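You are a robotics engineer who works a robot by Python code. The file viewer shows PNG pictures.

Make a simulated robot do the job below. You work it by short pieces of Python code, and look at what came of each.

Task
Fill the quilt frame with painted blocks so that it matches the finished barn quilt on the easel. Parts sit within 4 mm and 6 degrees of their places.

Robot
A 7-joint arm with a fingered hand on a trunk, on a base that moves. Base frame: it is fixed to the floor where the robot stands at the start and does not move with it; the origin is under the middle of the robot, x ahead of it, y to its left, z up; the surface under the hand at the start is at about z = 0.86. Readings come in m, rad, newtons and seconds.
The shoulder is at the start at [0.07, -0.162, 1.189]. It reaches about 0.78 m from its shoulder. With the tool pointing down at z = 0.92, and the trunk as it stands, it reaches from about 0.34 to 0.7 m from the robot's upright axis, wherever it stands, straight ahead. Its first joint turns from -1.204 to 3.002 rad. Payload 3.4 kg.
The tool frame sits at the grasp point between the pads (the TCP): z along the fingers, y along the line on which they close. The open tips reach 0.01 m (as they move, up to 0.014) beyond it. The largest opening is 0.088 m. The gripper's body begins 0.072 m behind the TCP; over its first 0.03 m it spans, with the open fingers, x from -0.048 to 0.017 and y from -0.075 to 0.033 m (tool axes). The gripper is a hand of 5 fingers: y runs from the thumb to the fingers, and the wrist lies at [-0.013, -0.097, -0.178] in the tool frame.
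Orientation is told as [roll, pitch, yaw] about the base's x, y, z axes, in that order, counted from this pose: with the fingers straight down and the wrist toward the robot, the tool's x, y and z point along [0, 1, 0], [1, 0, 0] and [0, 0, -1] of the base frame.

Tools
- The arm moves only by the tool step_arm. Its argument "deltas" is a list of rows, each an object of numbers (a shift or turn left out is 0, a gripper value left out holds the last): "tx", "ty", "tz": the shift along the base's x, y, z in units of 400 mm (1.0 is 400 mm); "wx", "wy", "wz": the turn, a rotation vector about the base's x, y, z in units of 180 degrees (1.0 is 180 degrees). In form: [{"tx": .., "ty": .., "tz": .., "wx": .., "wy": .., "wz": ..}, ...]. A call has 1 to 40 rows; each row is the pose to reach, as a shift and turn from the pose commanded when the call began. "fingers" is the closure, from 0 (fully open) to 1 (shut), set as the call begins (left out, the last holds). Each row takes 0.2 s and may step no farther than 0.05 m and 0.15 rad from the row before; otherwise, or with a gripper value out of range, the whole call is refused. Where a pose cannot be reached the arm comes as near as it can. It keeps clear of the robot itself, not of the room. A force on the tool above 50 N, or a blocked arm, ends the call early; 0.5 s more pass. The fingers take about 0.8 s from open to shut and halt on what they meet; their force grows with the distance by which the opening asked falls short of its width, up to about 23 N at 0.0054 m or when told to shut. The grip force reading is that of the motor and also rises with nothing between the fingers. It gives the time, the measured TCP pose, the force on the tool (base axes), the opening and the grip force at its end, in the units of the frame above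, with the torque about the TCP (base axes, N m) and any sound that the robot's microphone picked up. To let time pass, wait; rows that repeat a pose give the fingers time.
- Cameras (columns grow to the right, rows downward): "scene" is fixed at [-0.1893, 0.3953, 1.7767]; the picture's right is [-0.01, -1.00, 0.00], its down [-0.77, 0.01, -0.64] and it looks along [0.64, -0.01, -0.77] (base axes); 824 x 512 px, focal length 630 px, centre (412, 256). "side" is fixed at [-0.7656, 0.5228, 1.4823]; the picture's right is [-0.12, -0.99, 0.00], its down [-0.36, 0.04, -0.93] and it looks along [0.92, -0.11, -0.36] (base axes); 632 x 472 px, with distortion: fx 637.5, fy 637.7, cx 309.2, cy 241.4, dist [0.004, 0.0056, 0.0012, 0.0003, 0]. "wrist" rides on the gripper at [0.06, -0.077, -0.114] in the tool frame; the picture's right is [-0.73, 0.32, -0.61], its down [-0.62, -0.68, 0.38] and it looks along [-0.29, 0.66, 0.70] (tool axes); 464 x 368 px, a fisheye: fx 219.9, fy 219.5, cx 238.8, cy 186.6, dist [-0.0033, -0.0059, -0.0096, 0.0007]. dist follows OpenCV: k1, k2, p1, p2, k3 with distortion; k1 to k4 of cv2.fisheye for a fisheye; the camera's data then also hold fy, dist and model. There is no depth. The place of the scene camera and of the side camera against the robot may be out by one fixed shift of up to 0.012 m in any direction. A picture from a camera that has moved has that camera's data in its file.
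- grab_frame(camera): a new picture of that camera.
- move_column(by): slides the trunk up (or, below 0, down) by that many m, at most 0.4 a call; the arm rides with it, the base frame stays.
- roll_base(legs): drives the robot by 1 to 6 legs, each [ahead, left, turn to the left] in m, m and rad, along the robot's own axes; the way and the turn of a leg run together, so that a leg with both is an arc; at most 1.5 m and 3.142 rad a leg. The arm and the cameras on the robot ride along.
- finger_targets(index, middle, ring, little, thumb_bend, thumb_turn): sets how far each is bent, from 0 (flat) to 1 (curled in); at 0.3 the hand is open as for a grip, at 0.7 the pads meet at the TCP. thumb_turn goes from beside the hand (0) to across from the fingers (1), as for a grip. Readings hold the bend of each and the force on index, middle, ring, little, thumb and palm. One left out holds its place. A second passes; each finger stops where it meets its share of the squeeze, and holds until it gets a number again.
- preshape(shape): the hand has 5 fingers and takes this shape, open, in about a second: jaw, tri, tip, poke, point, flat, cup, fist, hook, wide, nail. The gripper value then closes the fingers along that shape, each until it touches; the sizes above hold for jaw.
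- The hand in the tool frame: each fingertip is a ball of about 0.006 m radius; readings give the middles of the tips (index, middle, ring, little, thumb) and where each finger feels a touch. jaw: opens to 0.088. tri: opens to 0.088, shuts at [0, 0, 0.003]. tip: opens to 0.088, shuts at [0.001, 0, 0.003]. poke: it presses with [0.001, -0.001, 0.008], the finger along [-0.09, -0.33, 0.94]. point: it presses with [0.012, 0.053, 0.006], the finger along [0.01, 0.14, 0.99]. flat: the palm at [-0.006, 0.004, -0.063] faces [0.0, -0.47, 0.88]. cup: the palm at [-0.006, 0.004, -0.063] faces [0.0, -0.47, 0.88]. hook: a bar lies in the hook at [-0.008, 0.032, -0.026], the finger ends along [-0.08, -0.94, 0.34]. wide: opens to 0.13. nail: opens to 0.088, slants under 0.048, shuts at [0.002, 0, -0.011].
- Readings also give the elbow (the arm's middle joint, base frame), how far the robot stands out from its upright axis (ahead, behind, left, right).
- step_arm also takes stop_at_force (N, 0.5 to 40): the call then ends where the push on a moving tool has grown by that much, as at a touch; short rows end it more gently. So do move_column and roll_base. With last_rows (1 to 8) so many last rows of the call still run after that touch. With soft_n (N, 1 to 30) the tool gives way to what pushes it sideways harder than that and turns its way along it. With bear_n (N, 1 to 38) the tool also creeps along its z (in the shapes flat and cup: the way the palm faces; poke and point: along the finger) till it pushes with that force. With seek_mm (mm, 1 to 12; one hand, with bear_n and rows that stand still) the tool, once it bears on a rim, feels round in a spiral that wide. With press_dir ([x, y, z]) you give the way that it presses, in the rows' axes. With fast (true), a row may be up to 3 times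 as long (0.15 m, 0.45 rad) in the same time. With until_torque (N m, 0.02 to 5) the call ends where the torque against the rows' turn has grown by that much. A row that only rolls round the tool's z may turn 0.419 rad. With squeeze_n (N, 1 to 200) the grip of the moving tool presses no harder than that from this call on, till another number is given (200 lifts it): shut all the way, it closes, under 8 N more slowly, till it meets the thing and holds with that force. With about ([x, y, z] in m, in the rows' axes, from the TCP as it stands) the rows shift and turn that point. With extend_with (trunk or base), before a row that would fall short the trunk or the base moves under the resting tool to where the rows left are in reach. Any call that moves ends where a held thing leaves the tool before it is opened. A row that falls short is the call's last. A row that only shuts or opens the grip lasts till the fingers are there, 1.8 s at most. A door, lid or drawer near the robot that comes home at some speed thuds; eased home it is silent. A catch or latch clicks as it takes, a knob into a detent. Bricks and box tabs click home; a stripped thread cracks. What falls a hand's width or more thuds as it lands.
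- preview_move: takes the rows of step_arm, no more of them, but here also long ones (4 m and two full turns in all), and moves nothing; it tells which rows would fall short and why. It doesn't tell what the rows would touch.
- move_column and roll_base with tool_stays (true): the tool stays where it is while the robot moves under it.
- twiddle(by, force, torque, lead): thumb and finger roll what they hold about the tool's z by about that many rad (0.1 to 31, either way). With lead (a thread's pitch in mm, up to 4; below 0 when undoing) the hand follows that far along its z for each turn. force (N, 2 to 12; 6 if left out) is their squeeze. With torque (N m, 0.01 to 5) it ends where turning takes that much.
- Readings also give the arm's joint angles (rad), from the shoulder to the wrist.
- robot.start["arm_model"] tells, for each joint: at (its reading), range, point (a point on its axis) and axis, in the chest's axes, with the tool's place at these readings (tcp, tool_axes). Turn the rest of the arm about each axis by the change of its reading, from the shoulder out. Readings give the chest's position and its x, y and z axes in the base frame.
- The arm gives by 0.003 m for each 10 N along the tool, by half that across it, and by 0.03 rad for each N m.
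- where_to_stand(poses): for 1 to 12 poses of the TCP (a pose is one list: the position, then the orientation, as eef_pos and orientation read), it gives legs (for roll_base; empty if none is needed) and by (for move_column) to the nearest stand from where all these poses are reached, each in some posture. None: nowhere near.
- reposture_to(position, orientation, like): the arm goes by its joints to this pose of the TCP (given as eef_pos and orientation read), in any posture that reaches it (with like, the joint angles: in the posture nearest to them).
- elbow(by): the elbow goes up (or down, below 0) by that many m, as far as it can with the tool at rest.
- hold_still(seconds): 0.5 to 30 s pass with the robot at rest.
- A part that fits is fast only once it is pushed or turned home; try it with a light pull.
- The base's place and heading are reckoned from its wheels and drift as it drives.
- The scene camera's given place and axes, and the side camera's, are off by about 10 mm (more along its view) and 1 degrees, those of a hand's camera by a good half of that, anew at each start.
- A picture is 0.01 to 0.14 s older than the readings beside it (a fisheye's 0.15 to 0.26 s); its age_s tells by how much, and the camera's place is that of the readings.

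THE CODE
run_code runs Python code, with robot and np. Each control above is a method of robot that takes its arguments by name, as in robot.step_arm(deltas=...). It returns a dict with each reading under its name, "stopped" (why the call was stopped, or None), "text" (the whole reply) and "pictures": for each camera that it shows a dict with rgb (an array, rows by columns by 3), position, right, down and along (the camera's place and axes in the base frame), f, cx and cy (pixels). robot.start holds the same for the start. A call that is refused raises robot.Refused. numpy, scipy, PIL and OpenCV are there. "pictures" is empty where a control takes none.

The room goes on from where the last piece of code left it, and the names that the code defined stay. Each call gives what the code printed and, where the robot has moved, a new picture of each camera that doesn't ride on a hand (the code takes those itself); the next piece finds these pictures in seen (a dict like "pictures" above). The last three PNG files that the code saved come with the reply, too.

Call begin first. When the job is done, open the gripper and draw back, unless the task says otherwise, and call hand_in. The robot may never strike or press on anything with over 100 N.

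Request:
begin()

```text
The code runs in /workdir/runs/start0.
time: 0.0
eef_pos: [0.456, 0.0073, 1.083]
orientation: [0.001, 0.0, -0.001]
force: [0.1, 0.3, 0.4]
torque: [-0.02, 0.03, 0.03]
opening: 0.0876
finger_force: 0.0
shape: jaw
bend: [0.3, 0.3, 0.3, 0.3, 0.3, 0.97]
finger forces: [0.0, 0.1, 0.0, 0.1, 0.0, 0.0]
fingertips: [[0.0048, 0.0485, 0.0016], [-0.0088, 0.0497, 0.0031], [-0.0222, 0.05, -0.0005], [-0.0359, 0.048, -0.0161], [0.0001, -0.0498, 0.0009]]
joint angles: [2.29, 0.316, -2.101, 2.094, 1.367, -1.098, 1.81]
elbow: [0.3054, -0.2353, 1.3785]
trunk travel left (down, up): [-0.675, 0.265]
robot x, y, heading: [0.0017, 0.0011, -0.002]
stands out: [0.521, 0.261, 0.261, 0.302]
chest position: [0.0012, -0.0016, 1.1882]
chest axes: [[1.0, 0.0, -0.0007], [0.0, 1.0, 0.001], [0.0007, -0.001, 1.0]]
at 0 s; pictures: scene, side
```

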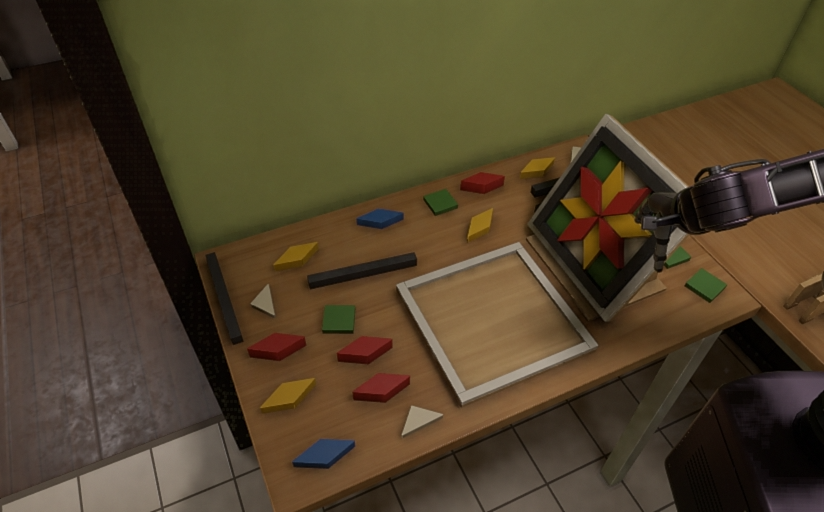

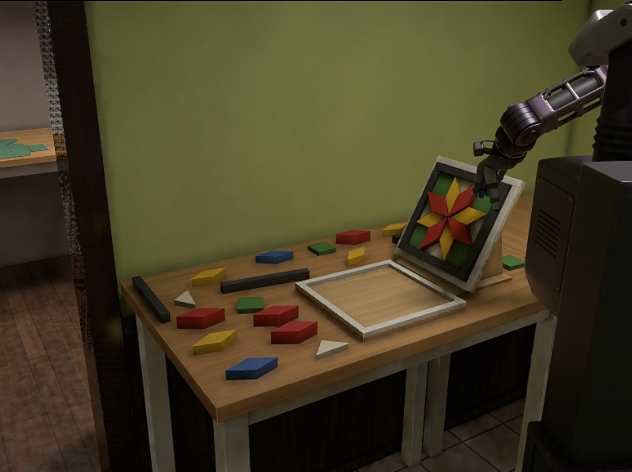

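```python
import numpy as np, cv2
from PIL import Image
print(robot.start.keys())
for k,v in robot.start.items():
    if k not in('pictures','text'): print(k,v)
P=robot.start['pictures']
for k,v in P.items():
    print(k,{a:b for a,b in v.items() if a!='rgb'})
def save(name,arr,crop=None,s=1):
    im=Image.fromarray(np.asarray(arr).astype(np.uint8))
    if crop: im=im.crop(crop)
    if s!=1: im=im.resize((int(im.width*s),int(im.height*s)),Image.LANCZOS)
    im.save(name)
save('a.png',P['scene']['rgb'],(500,90,760,340),4)
save('b.png',P['side']['rgb'],(370,140,550,320),5)
r=robot.grab_frame(camera='wrist')
print(r.keys())
w=r['pictures']['wrist']
print({a:b for a,b in w.items() if a!='rgb'})
save('c.png',w['rgb'],None,2)
```

```text
dict_keys(['stopped', 'text', 'time', 'eef_pos', 'orientation', 'force', 'torque', 'opening', 'finger_force', 'shape', 'bend', 'finger forces', 'fingertips', 'joint angles', 'elbow', 'trunk travel left (down, up)', 'robot x, y, heading', 'stands out', 'chest position', 'chest axes', 'pictures', 'arm_model'])
stopped None
time 0.0
eef_pos [0.456, 0.0073, 1.083]
orientation [0.001, 0.0, -0.001]
force [0.1, 0.3, 0.4]
torque [-0.02, 0.03, 0.03]
opening 0.0876
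finger_force 0.0
shape jaw
bend [0.3, 0.3, 0.3, 0.3, 0.3, 0.97]
finger forces [0.0, 0.1, 0.0, 0.1, 0.0, 0.0]
fingertips [[0.0048, 0.0485, 0.0016], [-0.0088, 0.0497, 0.0031], [-0.0222, 0.05, -0.0005], [-0.0359, 0.048, -0.0161], [0.0001, -0.0498, 0.0009]]
joint angles [2.29, 0.316, -2.101, 2.094, 1.367, -1.098, 1.81]
elbow [0.3054, -0.2353, 1.3785]
trunk travel left (down, up) [-0.675, 0.265]
robot x, y, heading [0.0017, 0.0011, -0.002]
stands out [0.521, 0.261, 0.261, 0.302]
chest position [0.0012, -0.0016, 1.1882]
chest axes [[1.0, 0.0, -0.0007], [0.0, 1.0, 0.001], [0.0007, -0.001, 1.0]]
arm_model {'at': [2.29057, 0.31503, -2.1012, 2.09387, 1.36589, -1.09834, 1.80921], 'range': [[-1.15192, 2.96706], [-0.40143, 2.56563], [-2.56563, 2.56563], [0.03491, 2.51327], [-2.86234, 2.86234], [-1.41372, 1.41372], [-3.00197, 3.00197]], 'point': [[0.0691, -0.0939, 0.0001], [0.0691, -0.1605, 0.0002], [0.1353, -0.1891, 0.0584], [0.3051, -0.2327, 0.1883], [0.3392, -0.1564, 0.1599], [0.3581, -0.0029, 0.0728], [0.3913, -0.0029, 0.0289]], 'axis': [[0.0, -1.0, 0.001], [0.6598, -0.0007, -0.7514], [0.7144, -0.3093, 0.6276], [-0.4513, 0.4818, 0.7511], [0.1064, 0.8648, -0.4907], [0.7757, 0.2366, 0.5851], [0.6024, -0.0009, -0.7982]], 'slides': [False, False, False, False, False, False, False], 'tcp': [0.4551, 0.0095, -0.105], 'tool_axes': [[0.0002, 1.0, -0.001], [1.0, -0.0002, 0.0007], [0.0007, -0.001, -1.0]]}
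scene {'position': array([-0.1893,  0.3953,  1.7767]), 'right': array([-0.01, -1.  ,  0.  ]), 'down': array([-0.7705,  0.0077, -0.6373]), 'along': array([ 0.6373, -0.0064, -0.7706]), 'f': 630.5, 'cx': 412.0, 'cy': 256.0, 'age_s': 0.046}
wrist {'position': array([0.3793, 0.0674, 1.1946]), 'right': array([ 0.3231, -0.7262,  0.6068]), 'down': array([-0.6816, -0.6234, -0.3831]), 'along': array([ 0.6566, -0.2897, -0.6964]), 'f': 219.9, 'cx': 238.8, 'cy': 186.6, 'fy': 219.5, 'dist': array([-0.0033, -0.0059, -0.0096,  0.0007]), 'model': 'fisheye', 'age_s': 0.184}
side {'position': array([-0.7656,  0.5228,  1.4823]), 'right': array([-0.12  , -0.9928,  0.    ]), 'down': array([-0.361 ,  0.0436, -0.9315]), 'along': array([ 0.9248, -0.1118, -0.3637]), 'f': 637.5, 'cx': 309.2, 'cy': 241.4, 'fy': 637.7, 'dist': array([0.004 , 0.0056, 0.0012, 0.0003, 0.    ]), 'model': 'radial', 'age_s': 0.052}
dict_keys(['stopped', 'text', 'taken', 'pictures'])
{'position': array([0.3793, 0.0674, 1.1946]), 'right': array([ 0.3231, -0.7262,  0.6068]), 'down': array([-0.6816, -0.6234, -0.3831]), 'along': array([ 0.6566, -0.2897, -0.6964]), 'f': 219.9, 'cx': 238.8, 'cy': 186.6, 'fy': 219.5, 'dist': array([-0.0033, -0.0059, -0.0096,  0.0007]), 'model': 'fisheye', 'age_s': 0.184}
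at 0 s; pictures: a.png, b.png, c.png
```

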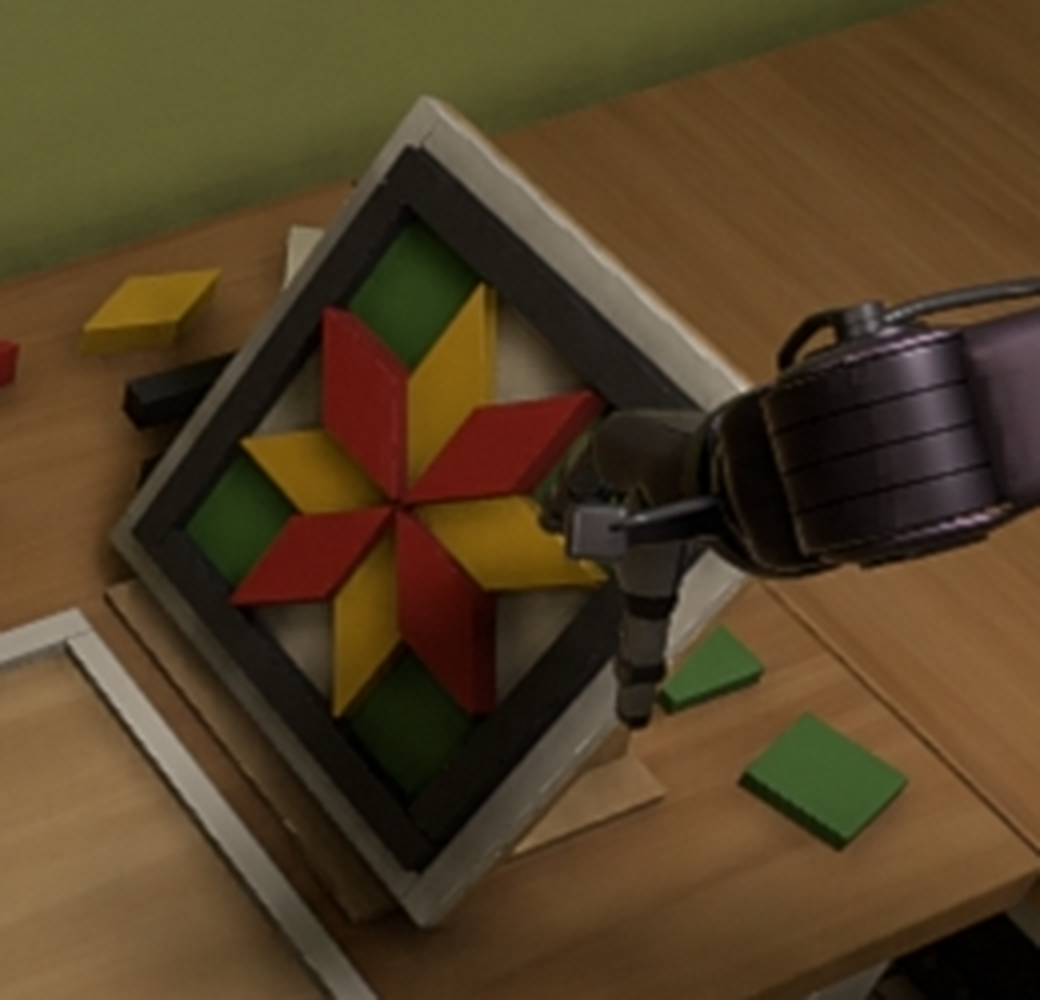

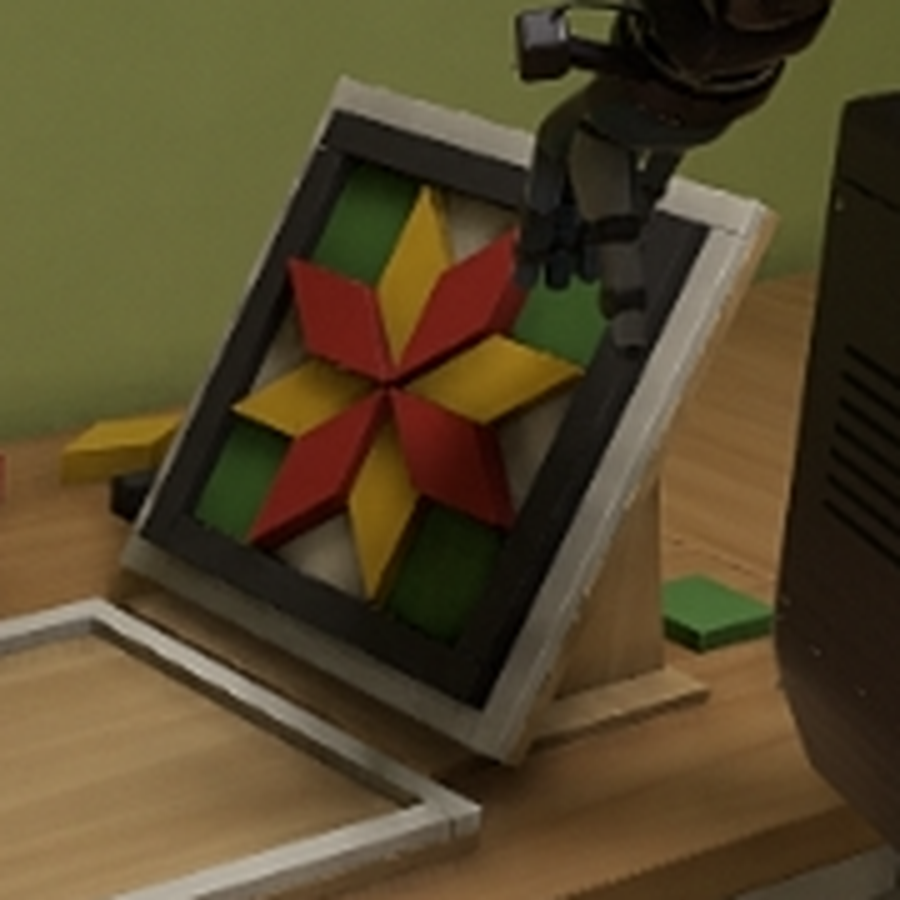

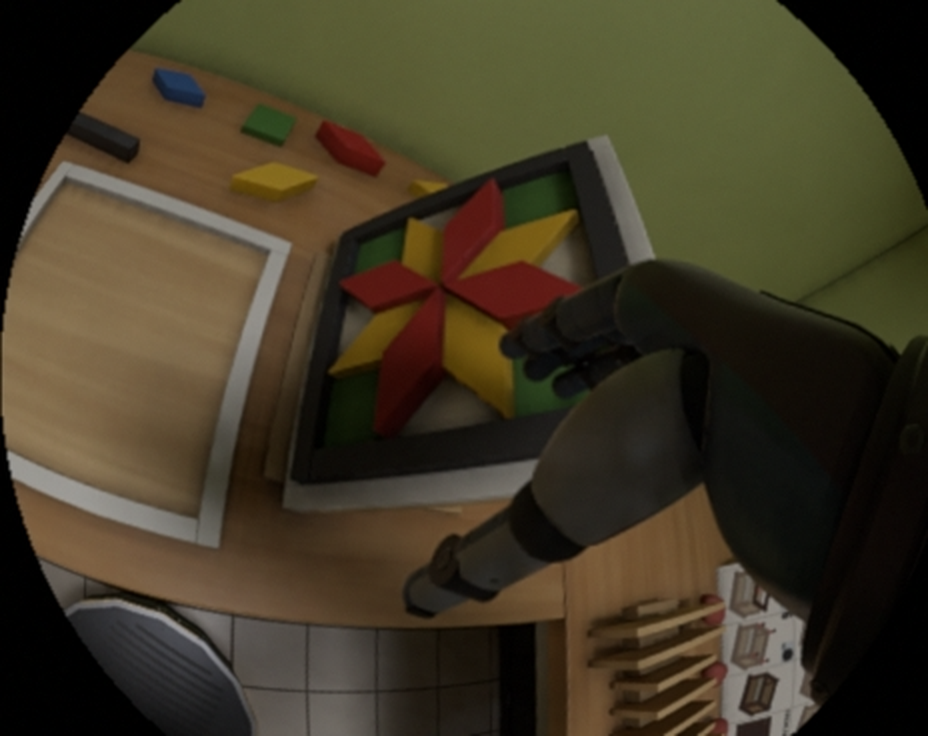

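```python
import time
def project(cam,Pw):
    Pw=np.asarray(Pw,float); sh=Pw.shape[:-1]
    d=Pw.reshape(-1,3)-cam['position']
    x=d@cam['right'];y=d@cam['down'];z=d@cam['along']
    m=cam.get('model')
    fy=cam.get('fy',cam['f'])
    if m=='fisheye':
        r=np.hypot(x,y);th=np.arctan2(r,z);k=cam['dist']
        td=th*(1+k[0]*th**2+k[1]*th**4+k[2]*th**6+k[3]*th**8)
        s=td/np.maximum(r,1e-12);u=x*s;v=y*s
        u=np.where(th>1.45,1e3,u)
    else:
        u=x/z;v=y/z
        if m=='radial':
            k1,k2,p1,p2,k3=cam['dist'];r2=u*u+v*v
            s=1+k1*r2+k2*r2**2+k3*r2**3
            u,v=u*s+2*p1*u*v+p2*(r2+2*u*u),v*s+p1*(r2+2*v*v)+2*p2*u*v
    return np.stack([cam['f']*u+cam['cx'],fy*v+cam['cy']],-1).reshape(sh+(2,))
def ray(cam,uv):
    uv=np.atleast_2d(np.asarray(uv,float));fy=cam.get('fy',cam['f'])
    u=(uv[:,0]-cam['cx'])/cam['f'];v=(uv[:,1]-cam['cy'])/fy
    m=cam.get('model')
    if m=='fisheye':
        td=np.hypot(u,v);th=td.copy();k=cam['dist']
        for i in range(20): th=td/(1+k[0]*th**2+k[1]*th**4+k[2]*th**6+k[3]*th**8)
        s=np.sin(th)/np.maximum(td,1e-12);d=np.stack([u*s,v*s,np.cos(th)],-1)
    else:
        if m=='radial':
            k1,k2,p1,p2,k3=cam['dist'];u0,v0=u.copy(),v.copy()
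            for i in range(10):
                r2=u*u+v*v;s=1+k1*r2+k2*r2**2
                u,v=(u0-2*p1*u*v-p2*(r2+2*u*u))/s,(v0-p1*(r2+2*v*v)-2*p2*u*v)/s
        d=np.stack([u,v,np.ones_like(u)],-1)
    R=np.stack([cam['right'],cam['down'],cam['along']],1)
    d=d@R.T
    return d/np.linalg.norm(d,axis=1,keepdims=True)
def onz(cam,uv,z):
    d=ray(cam,uv);t=(z-cam['position'][2])/d[:,2]
    return cam['position']+d*t[:,None]
def ortho(cam,x0,x1,y0,y1,z,res=0.001,grid=0.05):
    # image: up=+x, left=+y
    xs=np.arange(x1,x0,-res);ys=np.arange(y1,y0,-res)
    X,Y=np.meshgrid(xs,ys,indexing='ij')
    uv=project(cam,np.stack([X,Y,np.full_like(X,z)],-1)).astype(np.float32)
    im=cv2.remap(np.ascontiguousarray(cam['rgb']),uv[...,0],uv[...,1],cv2.INTER_CUBIC)
    if grid:
        ov=im.copy()
        for x in np.arange(np.ceil(x0/grid)*grid,x1,grid):
            r=int(round((x1-x)/res));cv2.line(ov,(0,r),(im.shape[1],r),(0,255,255),1);cv2.putText(im,'%.2f'%x,(2,r-2),0,0.4,(255,255,255),1);cv2.putText(ov,'%.2f'%x,(2,r-2),0,0.4,(255,255,255),1)
        for y in np.arange(np.ceil(y0/grid)*grid,y1,grid):
            c=int(round((y1-y)/res));cv2.line(ov,(c,0),(c,im.shape[0]),(0,255,255),1);cv2.putText(im,'%.2f'%y,(c+2,12),0,0.4,(255,255,255),1);cv2.putText(ov,'%.2f'%y,(c+2,12),0,0.4,(255,255,255),1)
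        im=cv2.addWeighted(im,0.75,ov,0.25,0)
    return im
save('a.png',ortho(P['scene'],0.1,0.95,-0.35,0.8,0.86,0.001))
save('b.png',P['scene']['rgb'],(190,130,620,512),2.8)
save('c.png',P['side']['rgb'],(110,210,480,420),3.5)
```

```text
at 0 s; pictures: a.png, b.png, c.png
```

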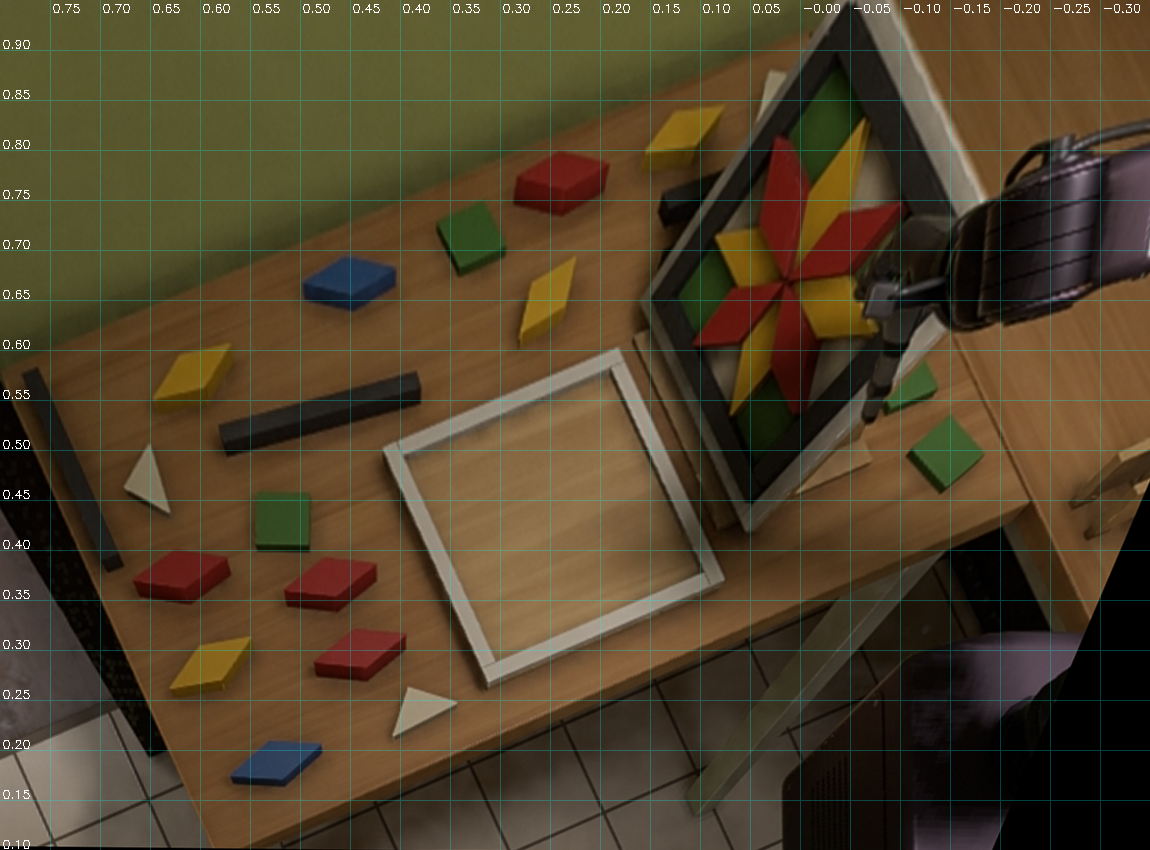

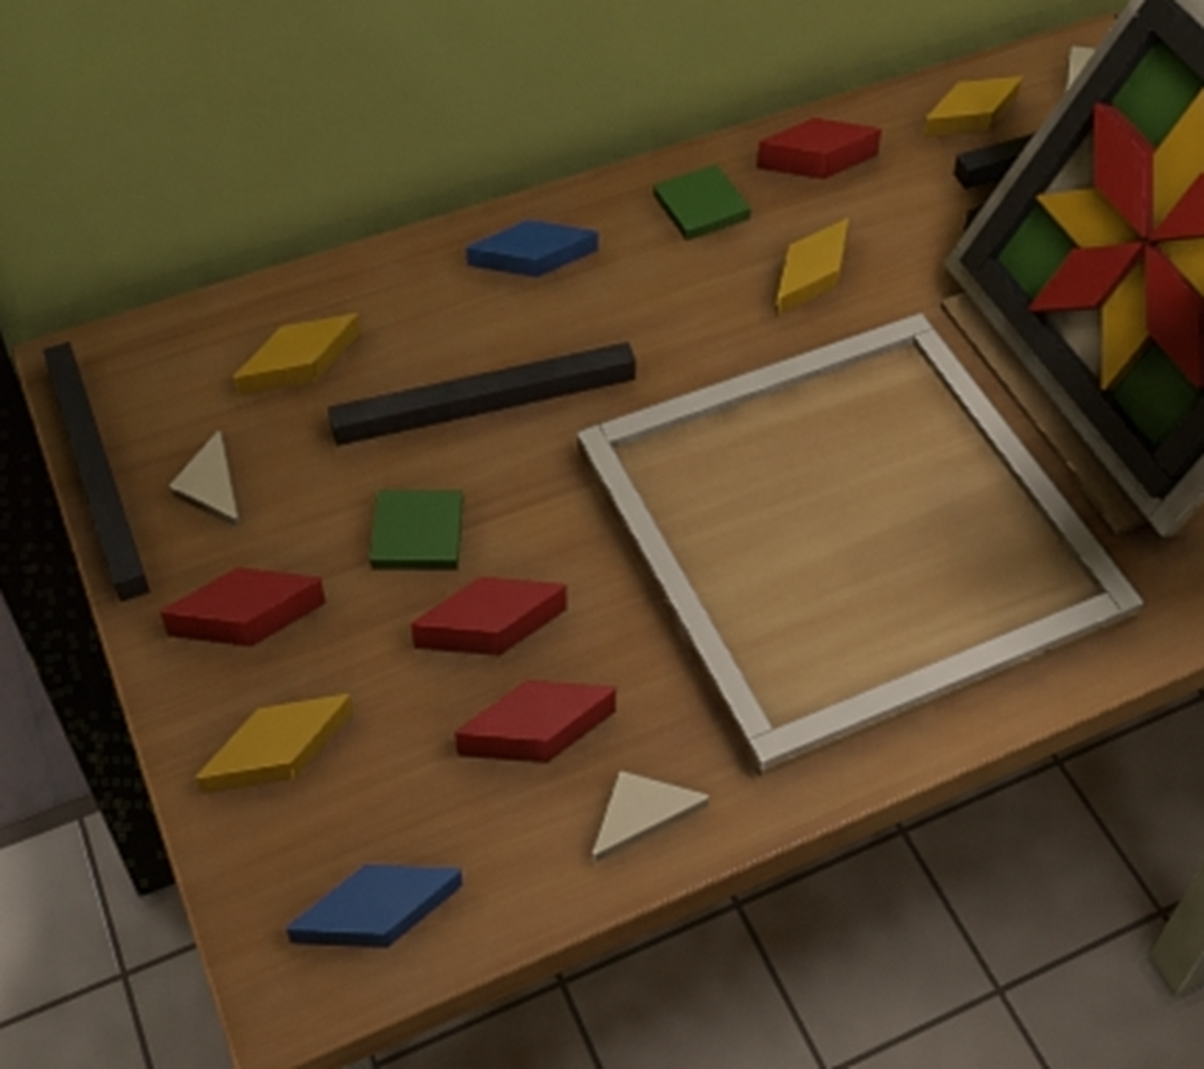

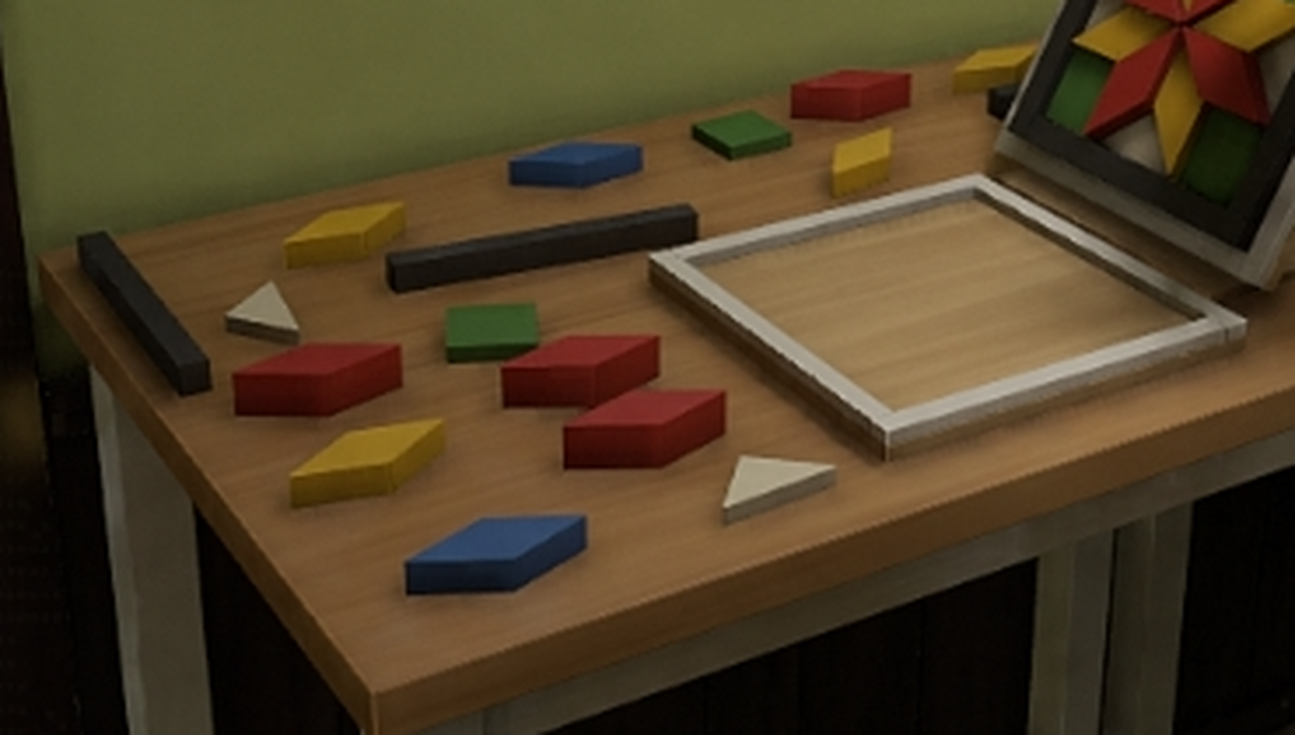

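```python
def tri(obs):
    A=np.zeros((3,3));b=np.zeros(3)
    for cam,uv in obs:
        d=ray(cam,uv)[0];M=np.eye(3)-np.outer(d,d);A+=M;b+=M@cam['position']
    p=np.linalg.solve(A,b)
    return p,[np.round(project(c,p)-uv,1) for c,uv in obs]
S,D=P['scene'],P['side']
np.set_printoptions(precision=4,suppress=True,linewidth=160)
print(tri([(S,(607,114.5)),(D,(439,155.5)),(w,(303,69))]))
print(tri([(S,(528,224)),(D,(394.5,251))]))
print(tri([(S,(602.5,317)),(D,(470,290)),(w,(142,252))]))
print(tri([(S,(688,188)),(D,(522,181))]))
print('frame')
print(tri([(S,(396.5,285)),(D,(295.6,283.5))]))
print(tri([(S,(519.5,242.5)),(D,(389.5,259.7)),(w,(146,121))]))
print(tri([(S,(597.5,345)),(D,(466,301.5)),(w,(109,273))]))
print(tri([(S,(461.5,402)),(D,(363.4,333))]))
save('a.png',P['scene']['rgb'],(560,60,824,512),2.2)
```

```text
(array([0.6538, 0.047 , 1.1273]), [array([11.1, -3. ]), array([-1. , -0.4]), array([-12.6,  -4.5])])
(array([0.5978, 0.1636, 0.913 ]), [array([4.7, 0.8]), array([-3.7, -0.1])])
(array([0.4483, 0.0325, 0.862 ]), [array([ 11.3, -10.7]), array([-5.7,  5.2]), array([-7.9,  3.8])])
(array([ 0.4916, -0.0591,  1.1038]), [array([19.4,  2.5]), array([-13.4,   1.3])])
frame
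(array([0.4657, 0.4094, 0.9043]), [array([3.5, 0.8]), array([-2.9, -0.4])])
(array([0.6254, 0.1655, 0.8725]), [array([  7.3, -14.1]), array([-2.9,  2.4]), array([-10.7,   7.4])])
(array([0.3929, 0.0569, 0.8608]), [array([  8.8, -11.6]), array([-3.9,  6.3]), array([-7.4,  3.6])])
(array([0.246 , 0.3083, 0.9004]), [array([5.2, 1.1]), array([-4.3, -0.3])])
at 0 s; pictures: a.png
```

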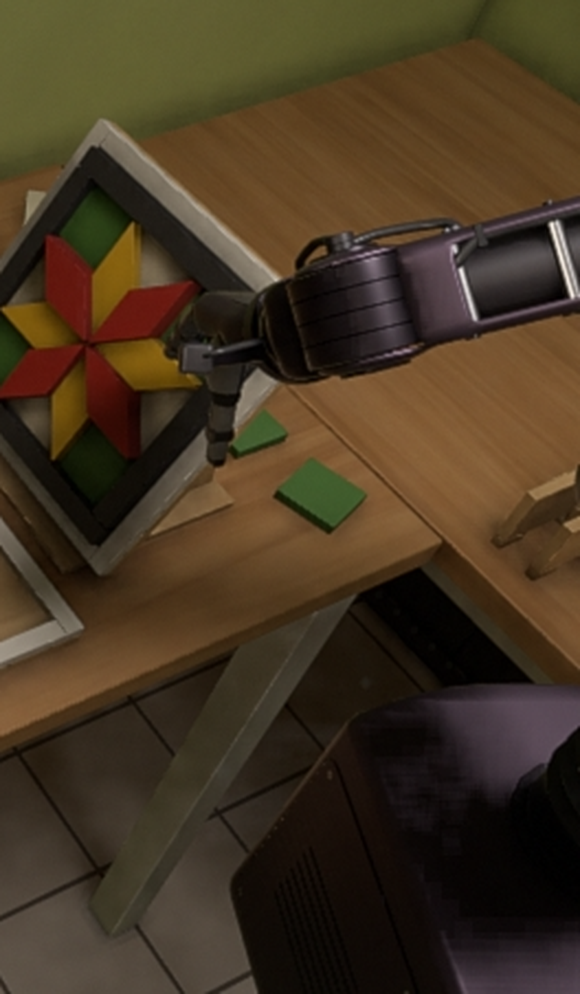

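```python
from scipy.spatial.transform import Rotation as Rot
import pickle
R0=np.array([[0,1,0],[1,0,0],[0,0,-1.]]).T
def Rof(o): return Rot.from_euler('xyz',o).as_matrix()@R0
def oof(R): return Rot.from_matrix(R@R0.T).as_euler('xyz')
ST={'r':robot.start}
def upd(r):
    ST['r']=r
    if r.get('stopped'): print('STOPPED:',r['stopped'])
    return r
def pos(): return np.array(ST['r']['eef_pos'],float)
def rot(): return Rof(ST['r']['orientation'])
def brief(r=None):
    r=r or ST['r']
    print('t',r['time'],'pos',r['eef_pos'],'ori',r['orientation'],'F',r['force'],'open',r['opening'],'ff',r['finger forces'],'q',r['joint angles'],'base',r['robot x, y, heading'],'chestz',r['chest position'][2])
def rows_to(p,R=None,step=0.04,astep=0.12,p0=None,R0_=None):
    p0=pos() if p0 is None else p0; Rc=rot() if R0_ is None else R0_
    d=np.asarray(p,float)-p0
    wv=np.zeros(3) if R is None else Rot.from_matrix(R@Rc.T).as_rotvec()
    n=int(max(1,np.ceil(np.linalg.norm(d)/step),np.ceil(np.linalg.norm(wv)/astep)))
    return [row(d*k/n,wv*k/n) for k in range(1,n+1)]
def row(d,wv=(0,0,0)):
    return dict(tx=float(d[0]/0.4),ty=float(d[1]/0.4),tz=float(d[2]/0.4),wx=float(wv[0]/np.pi),wy=float(wv[1]/np.pi),wz=float(wv[2]/np.pi))
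SH=[]
def shot(tag=''):
    c=dict(robot.grab_frame(camera='wrist')['pictures']['wrist'])
    c['tcp']=pos();c['R']=rot();c['tag']=tag;c['reading']={k:v for k,v in ST['r'].items() if k not in('pictures',)}
    SH.append(c);return c
w['tcp']=pos();w['R']=rot();w['tag']='start';w['reading']={k:v for k,v in robot.start.items() if k!='pictures'};SH.append(w)
r=upd(robot.move_column(by=0.15));print(r['text'])
upd(robot.hold_still(seconds=0.5))
c=shot();save('a.png',c['rgb'],None,2)
```

```text
time: 2.4
eef_pos: [0.4577, 0.008, 1.2312]
orientation: [0.001, 0.002, -0.001]
force: [-0.2, -0.1, 0.4]
torque: [0.0, -0.03, 0.02]
opening: 0.0876
finger_force: 0.1
shape: jaw
bend: [0.3, 0.3, 0.3, 0.3, 0.3, 0.97]
finger forces: [0.1, 0.0, 0.1, 0.0, 0.1, 0.0]
fingertips: [[0.0048, 0.0485, 0.0016], [-0.0088, 0.0497, 0.0031], [-0.0222, 0.05, -0.0005], [-0.0359, 0.048, -0.0161], [0.0001, -0.0498, 0.0009]]
joint angles: [2.29, 0.314, -2.103, 2.094, 1.365, -1.096, 1.81]
elbow: [0.3061, -0.2336, 1.5272]
trunk travel left (down, up): [-0.825, 0.115]
robot x, y, heading: [0.0017, 0.0011, -0.002]
stands out: [0.521, 0.261, 0.261, 0.302]
chest position: [0.0015, -0.0007, 1.338]
chest axes: [[1.0, 0.0, -0.0009], [0.0, 1.0, 0.0011], [0.0009, -0.0011, 1.0]]
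at 3 s; pictures: scene, side, a.png
```

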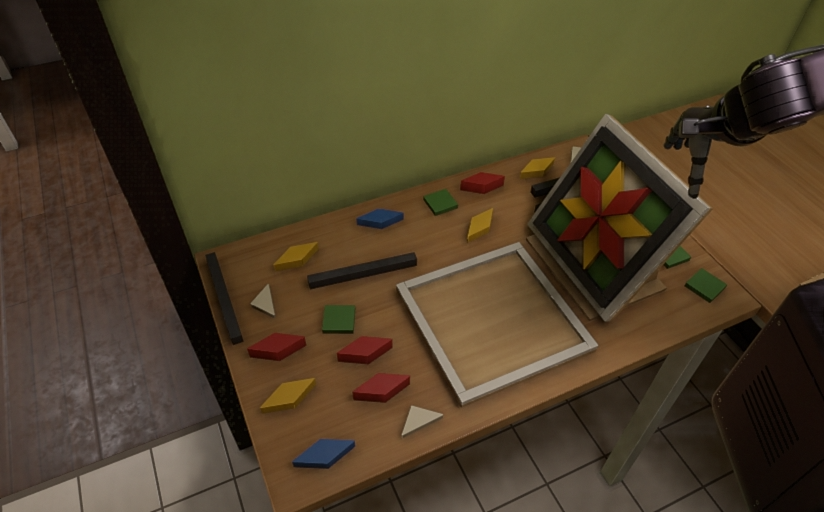

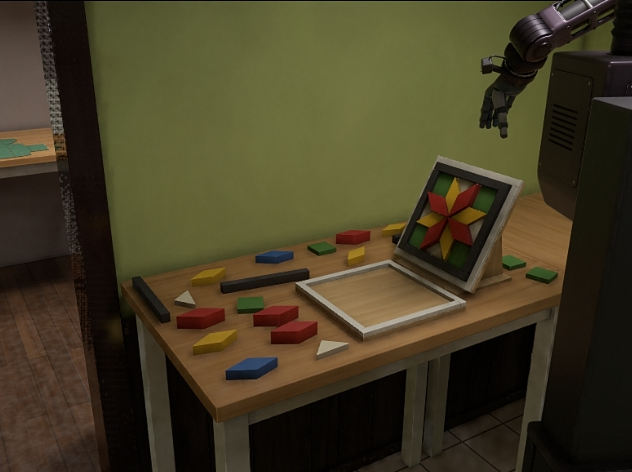

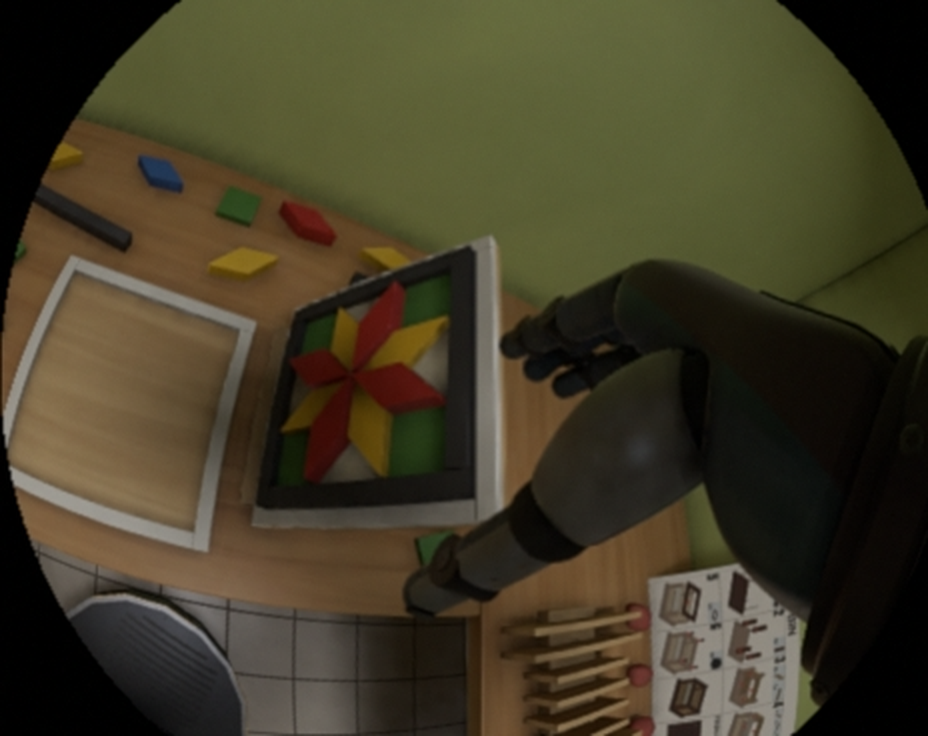

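```python
def move(p,R=None,step=0.04,astep=0.12,hold=1,check=True,**kw):
    rows=rows_to(p,R,step,astep)
    if check:
        pv=robot.preview_move(deltas=rows[-40:])
        ST['pv']=pv
    rows=rows+[rows[-1]]*hold
    r=upd(robot.step_arm(deltas=rows,**kw))
    return r
pv=robot.preview_move(deltas=rows_to([0.56,-0.2,1.25],Rof([0,0,0.5])))
print(pv)
```

```text
{'stopped': None, 'text': 'every row is in reach\nfingertips at the last pose, as now bent (base frame): [[0.6, -0.172, 1.249], [0.608, -0.183, 1.248], [0.614, -0.196, 1.251], [0.619, -0.208, 1.267], [0.516, -0.223, 1.249]]', 'every row is in reach': '', 'fingertips at the last pose, as now bent (base frame)': [[0.6, -0.172, 1.249], [0.608, -0.183, 1.248], [0.614, -0.196, 1.251], [0.619, -0.208, 1.267], [0.516, -0.223, 1.249]], 'pictures': {}}
at 3 s; pictures: scene, side
```

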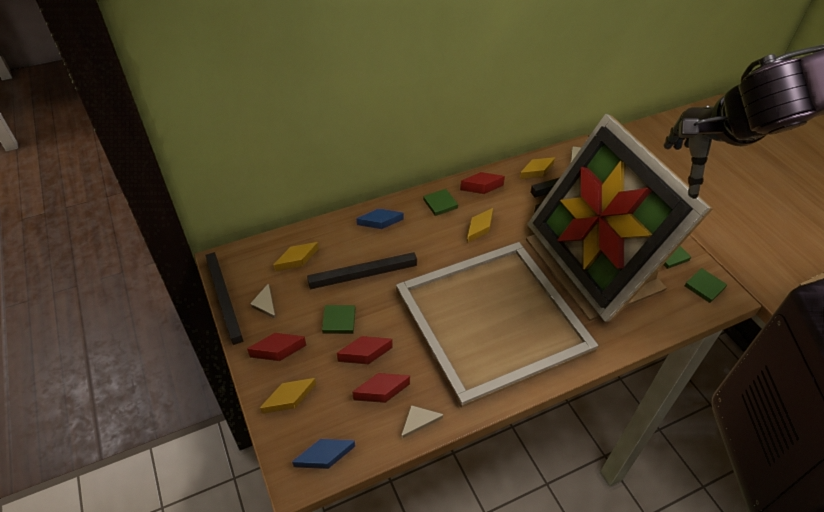

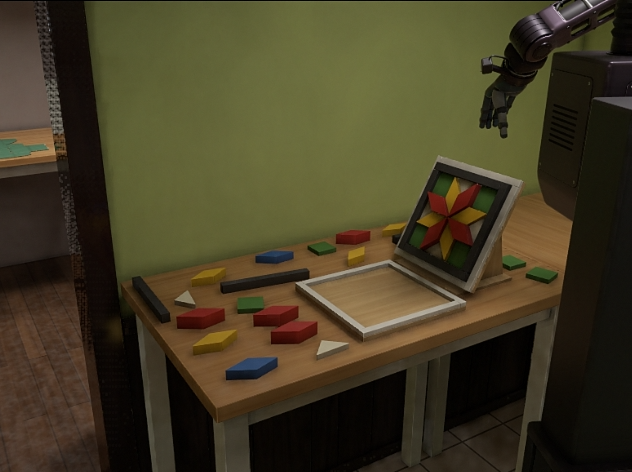

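```python
def move(p,R=None,step=0.04,astep=0.12,hold=1,check=True,**kw):
    rows=rows_to(p,R,step,astep)
    if check:
        pv=robot.preview_move(deltas=rows[-40:])
        if 'every row is in reach' not in pv['text']:
            raise RuntimeError('preview: '+pv['text'])
    rows=rows+[rows[-1]]*hold
    return upd(robot.step_arm(deltas=rows,**kw))
def look(tag='',name=None,s=2):
    upd(robot.hold_still(seconds=0.5))
    c=shot(tag)
    if name: save(name,c['rgb'],None,s)
    return c
move([0.56,-0.2,1.25],Rof([0,0,0.5]));brief()
c=look('behind1','a.png')
move([0.66,-0.12,1.23],Rof([0,0.25,0.5]));brief()
c=look('behind2','b.png')
```

```text
t 5.5 pos [0.558, -0.1974, 1.2489] ori [0.0, -0.002, 0.498] F [-0.5, -0.1, 0.9] open 0.0876 ff [0.0, 0.1, 0.0, 0.0, 0.0, 0.0] q [2.129, 0.911, -2.073, 1.667, 1.768, -0.862, 0.211] base [0.0017, 0.0011, -0.002] chestz 1.3381
t 7.6 pos [0.6616, -0.1198, 1.2302] ori [0.003, 0.253, 0.501] F [-0.3, -0.5, -0.4] open 0.0876 ff [0.0, 0.0, 0.1, 0.1, 0.1, 0.0] q [1.833, 0.26, -1.939, 0.642, 2.025, -1.211, -0.171] base [0.0017, 0.0011, -0.002] chestz 1.3403
at 8 s; pictures: scene, side, a.png, b.png
```

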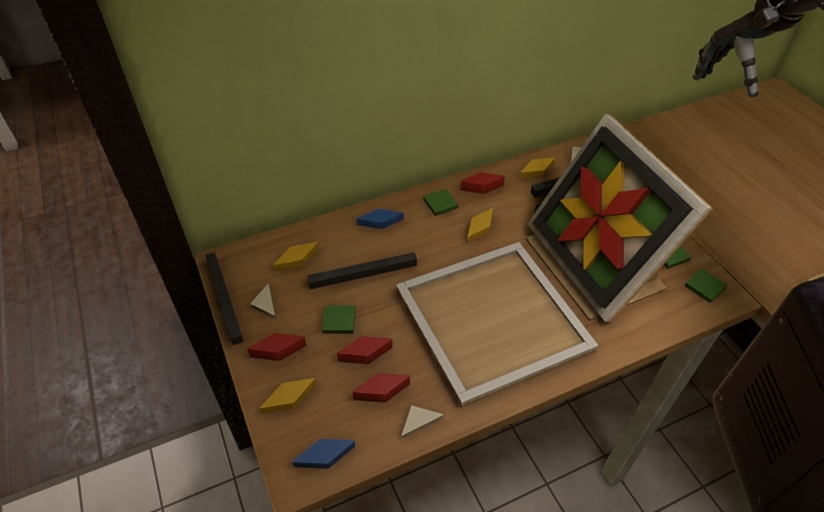

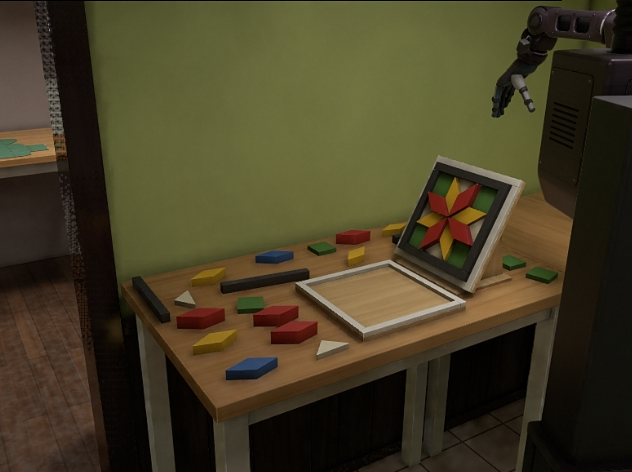

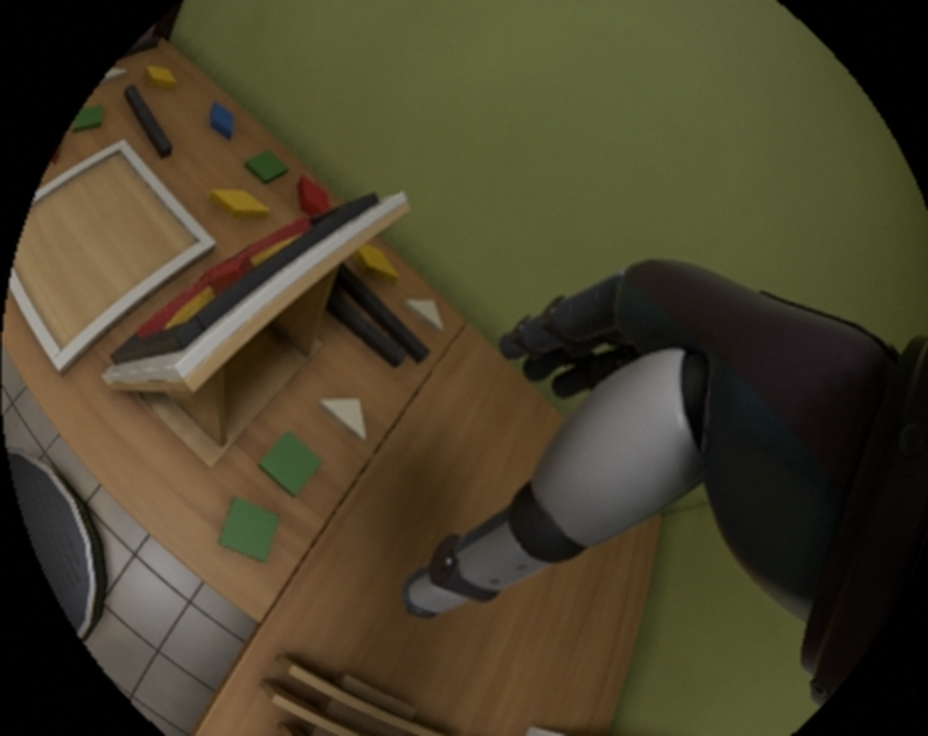

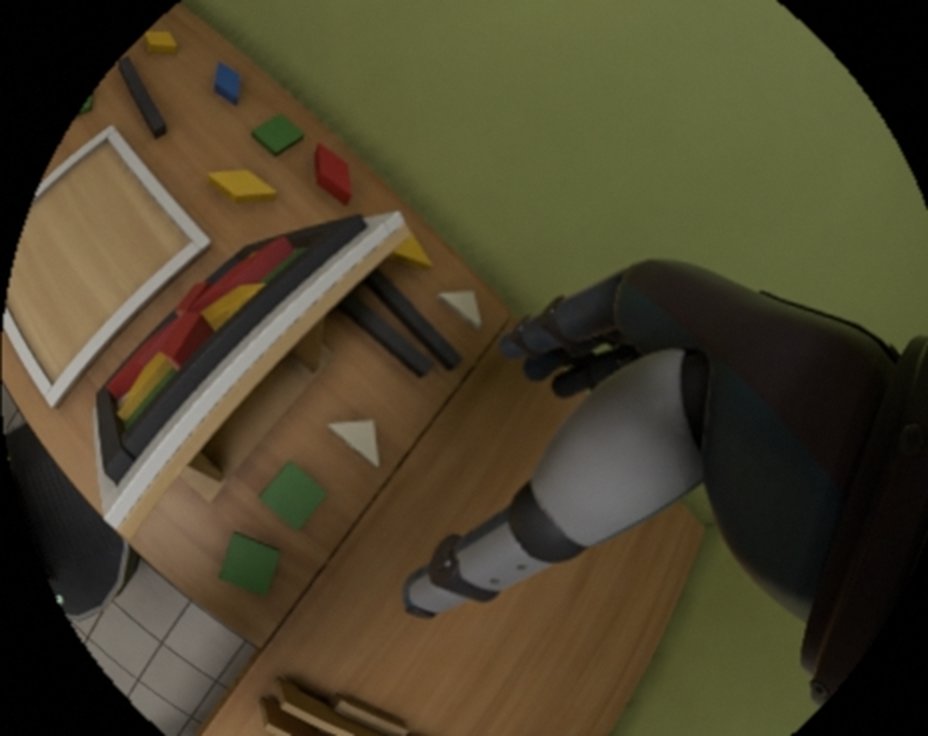

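```python
def pv_(p,R):
    t=robot.preview_move(deltas=rows_to(p,R,0.05,0.15)[-40:])['text']
    return t.split('\nfingertips')[0]
move([0.45,0.0,1.25],Rof([0,0,0.5]))
move([0.42,0.22,1.2],Rof([0,0,0.5]));brief()
c=look('f1','a.png')
upd(robot.move_column(by=-0.12));brief()
c=look('f2','b.png')
for yaw in np.arange(-1.5,3.2,0.4):
    print(round(yaw,2),pv_([0.43,0.24,1.0],Rof([0,0,yaw])))
```

```text
t 12.6 pos [0.4193, 0.2219, 1.1966] ori [-0.001, 0.002, 0.501] F [0.8, -0.6, -0.5] open 0.0876 ff [0.0, 0.1, 0.1, 0.0, 0.0, 0.0] q [1.96, -0.15, -1.805, 1.679, 1.257, -1.115, 1.491] base [0.0017, 0.0011, -0.002] chestz 1.3376
t 15.2 pos [0.4186, 0.2211, 1.0772] ori [0.0, 0.0, 0.501] F [0.0, 0.4, 0.1] open 0.0876 ff [0.0, 0.0, 0.0, 0.0, 0.0, 0.1] q [1.95, -0.148, -1.798, 1.679, 1.25, -1.124, 1.487] base [0.0017, 0.0011, -0.002] chestz 1.2194
-1.5 would fall short: row 5, 6, 7, 8, 9, 10, 11, 12, 13, 14 (row 5: the arm would meet the robot's body; short by 0.003 m and 0.07 rad; no clear posture reaches the last pose from here; it does with the base 0.0 m ahead and 0.2 to the left; with extend_with the robot looks for a place from which the rows are in reach)
-1.1 would fall short: row 5, 6, 7, 8, 9, 10, 11 (row 5: the arm would meet the robot's body; short by 0.005 m and 0.105 rad; no clear posture reaches the last pose from here; it does with the base 0.0 m ahead and 0.2 to the left; it does with the tool turned by [0.471, 0.244, 0.0] rad about the base axes; with extend_with the robot looks for a place from which the rows are in reach)
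-0.7 would fall short: row 6, 7, 8, 9 (row 6: joint 2, 6 at its end (1 is at the shoulder); short by 0.012 m and 0.175 rad; no clear posture reaches the last pose from here; it does with the base 0.0 m ahead and 0.1 to the left; it does with the tool turned by [0.332, 0.401, 0.0] rad about the base axes; with extend_with the robot looks for a place from which the rows are in reach)
-0.3 would fall short: row 5, 6 (row 5: joint 2, 6 at its end (1 is at the shoulder); short by 0.005 m and 0.052 rad; no clear posture reaches the last pose from here; it does with the base 0.0 m ahead and 0.1 to the left; it does with the tool turned by [0.227, 0.122, 0.0] rad about the base axes; with extend_with the robot looks for a place from which the rows are in reach)
0.1 every row is in reach
0.5 every row is in reach
0.9 every row is in reach
1.3 every row is in reach
1.7 every row is in reach
2.1 every row is in reach
2.5 every row is in reach
2.9 would fall short: row 14, 15, 16 (row 14: joint 2, 6 at its end (1 is at the shoulder); short by 0.004 m and 0.122 rad; no clear posture reaches the last pose from here; it does with the base 0.1 m ahead and 0.0 to the left; it does with the tool turned by [0.262, -0.454, 0.0] rad about the base axes; with extend_with the robot looks for a place from which the rows are in reach)
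at 16 s; pictures: scene, side, a.png, b.png
```

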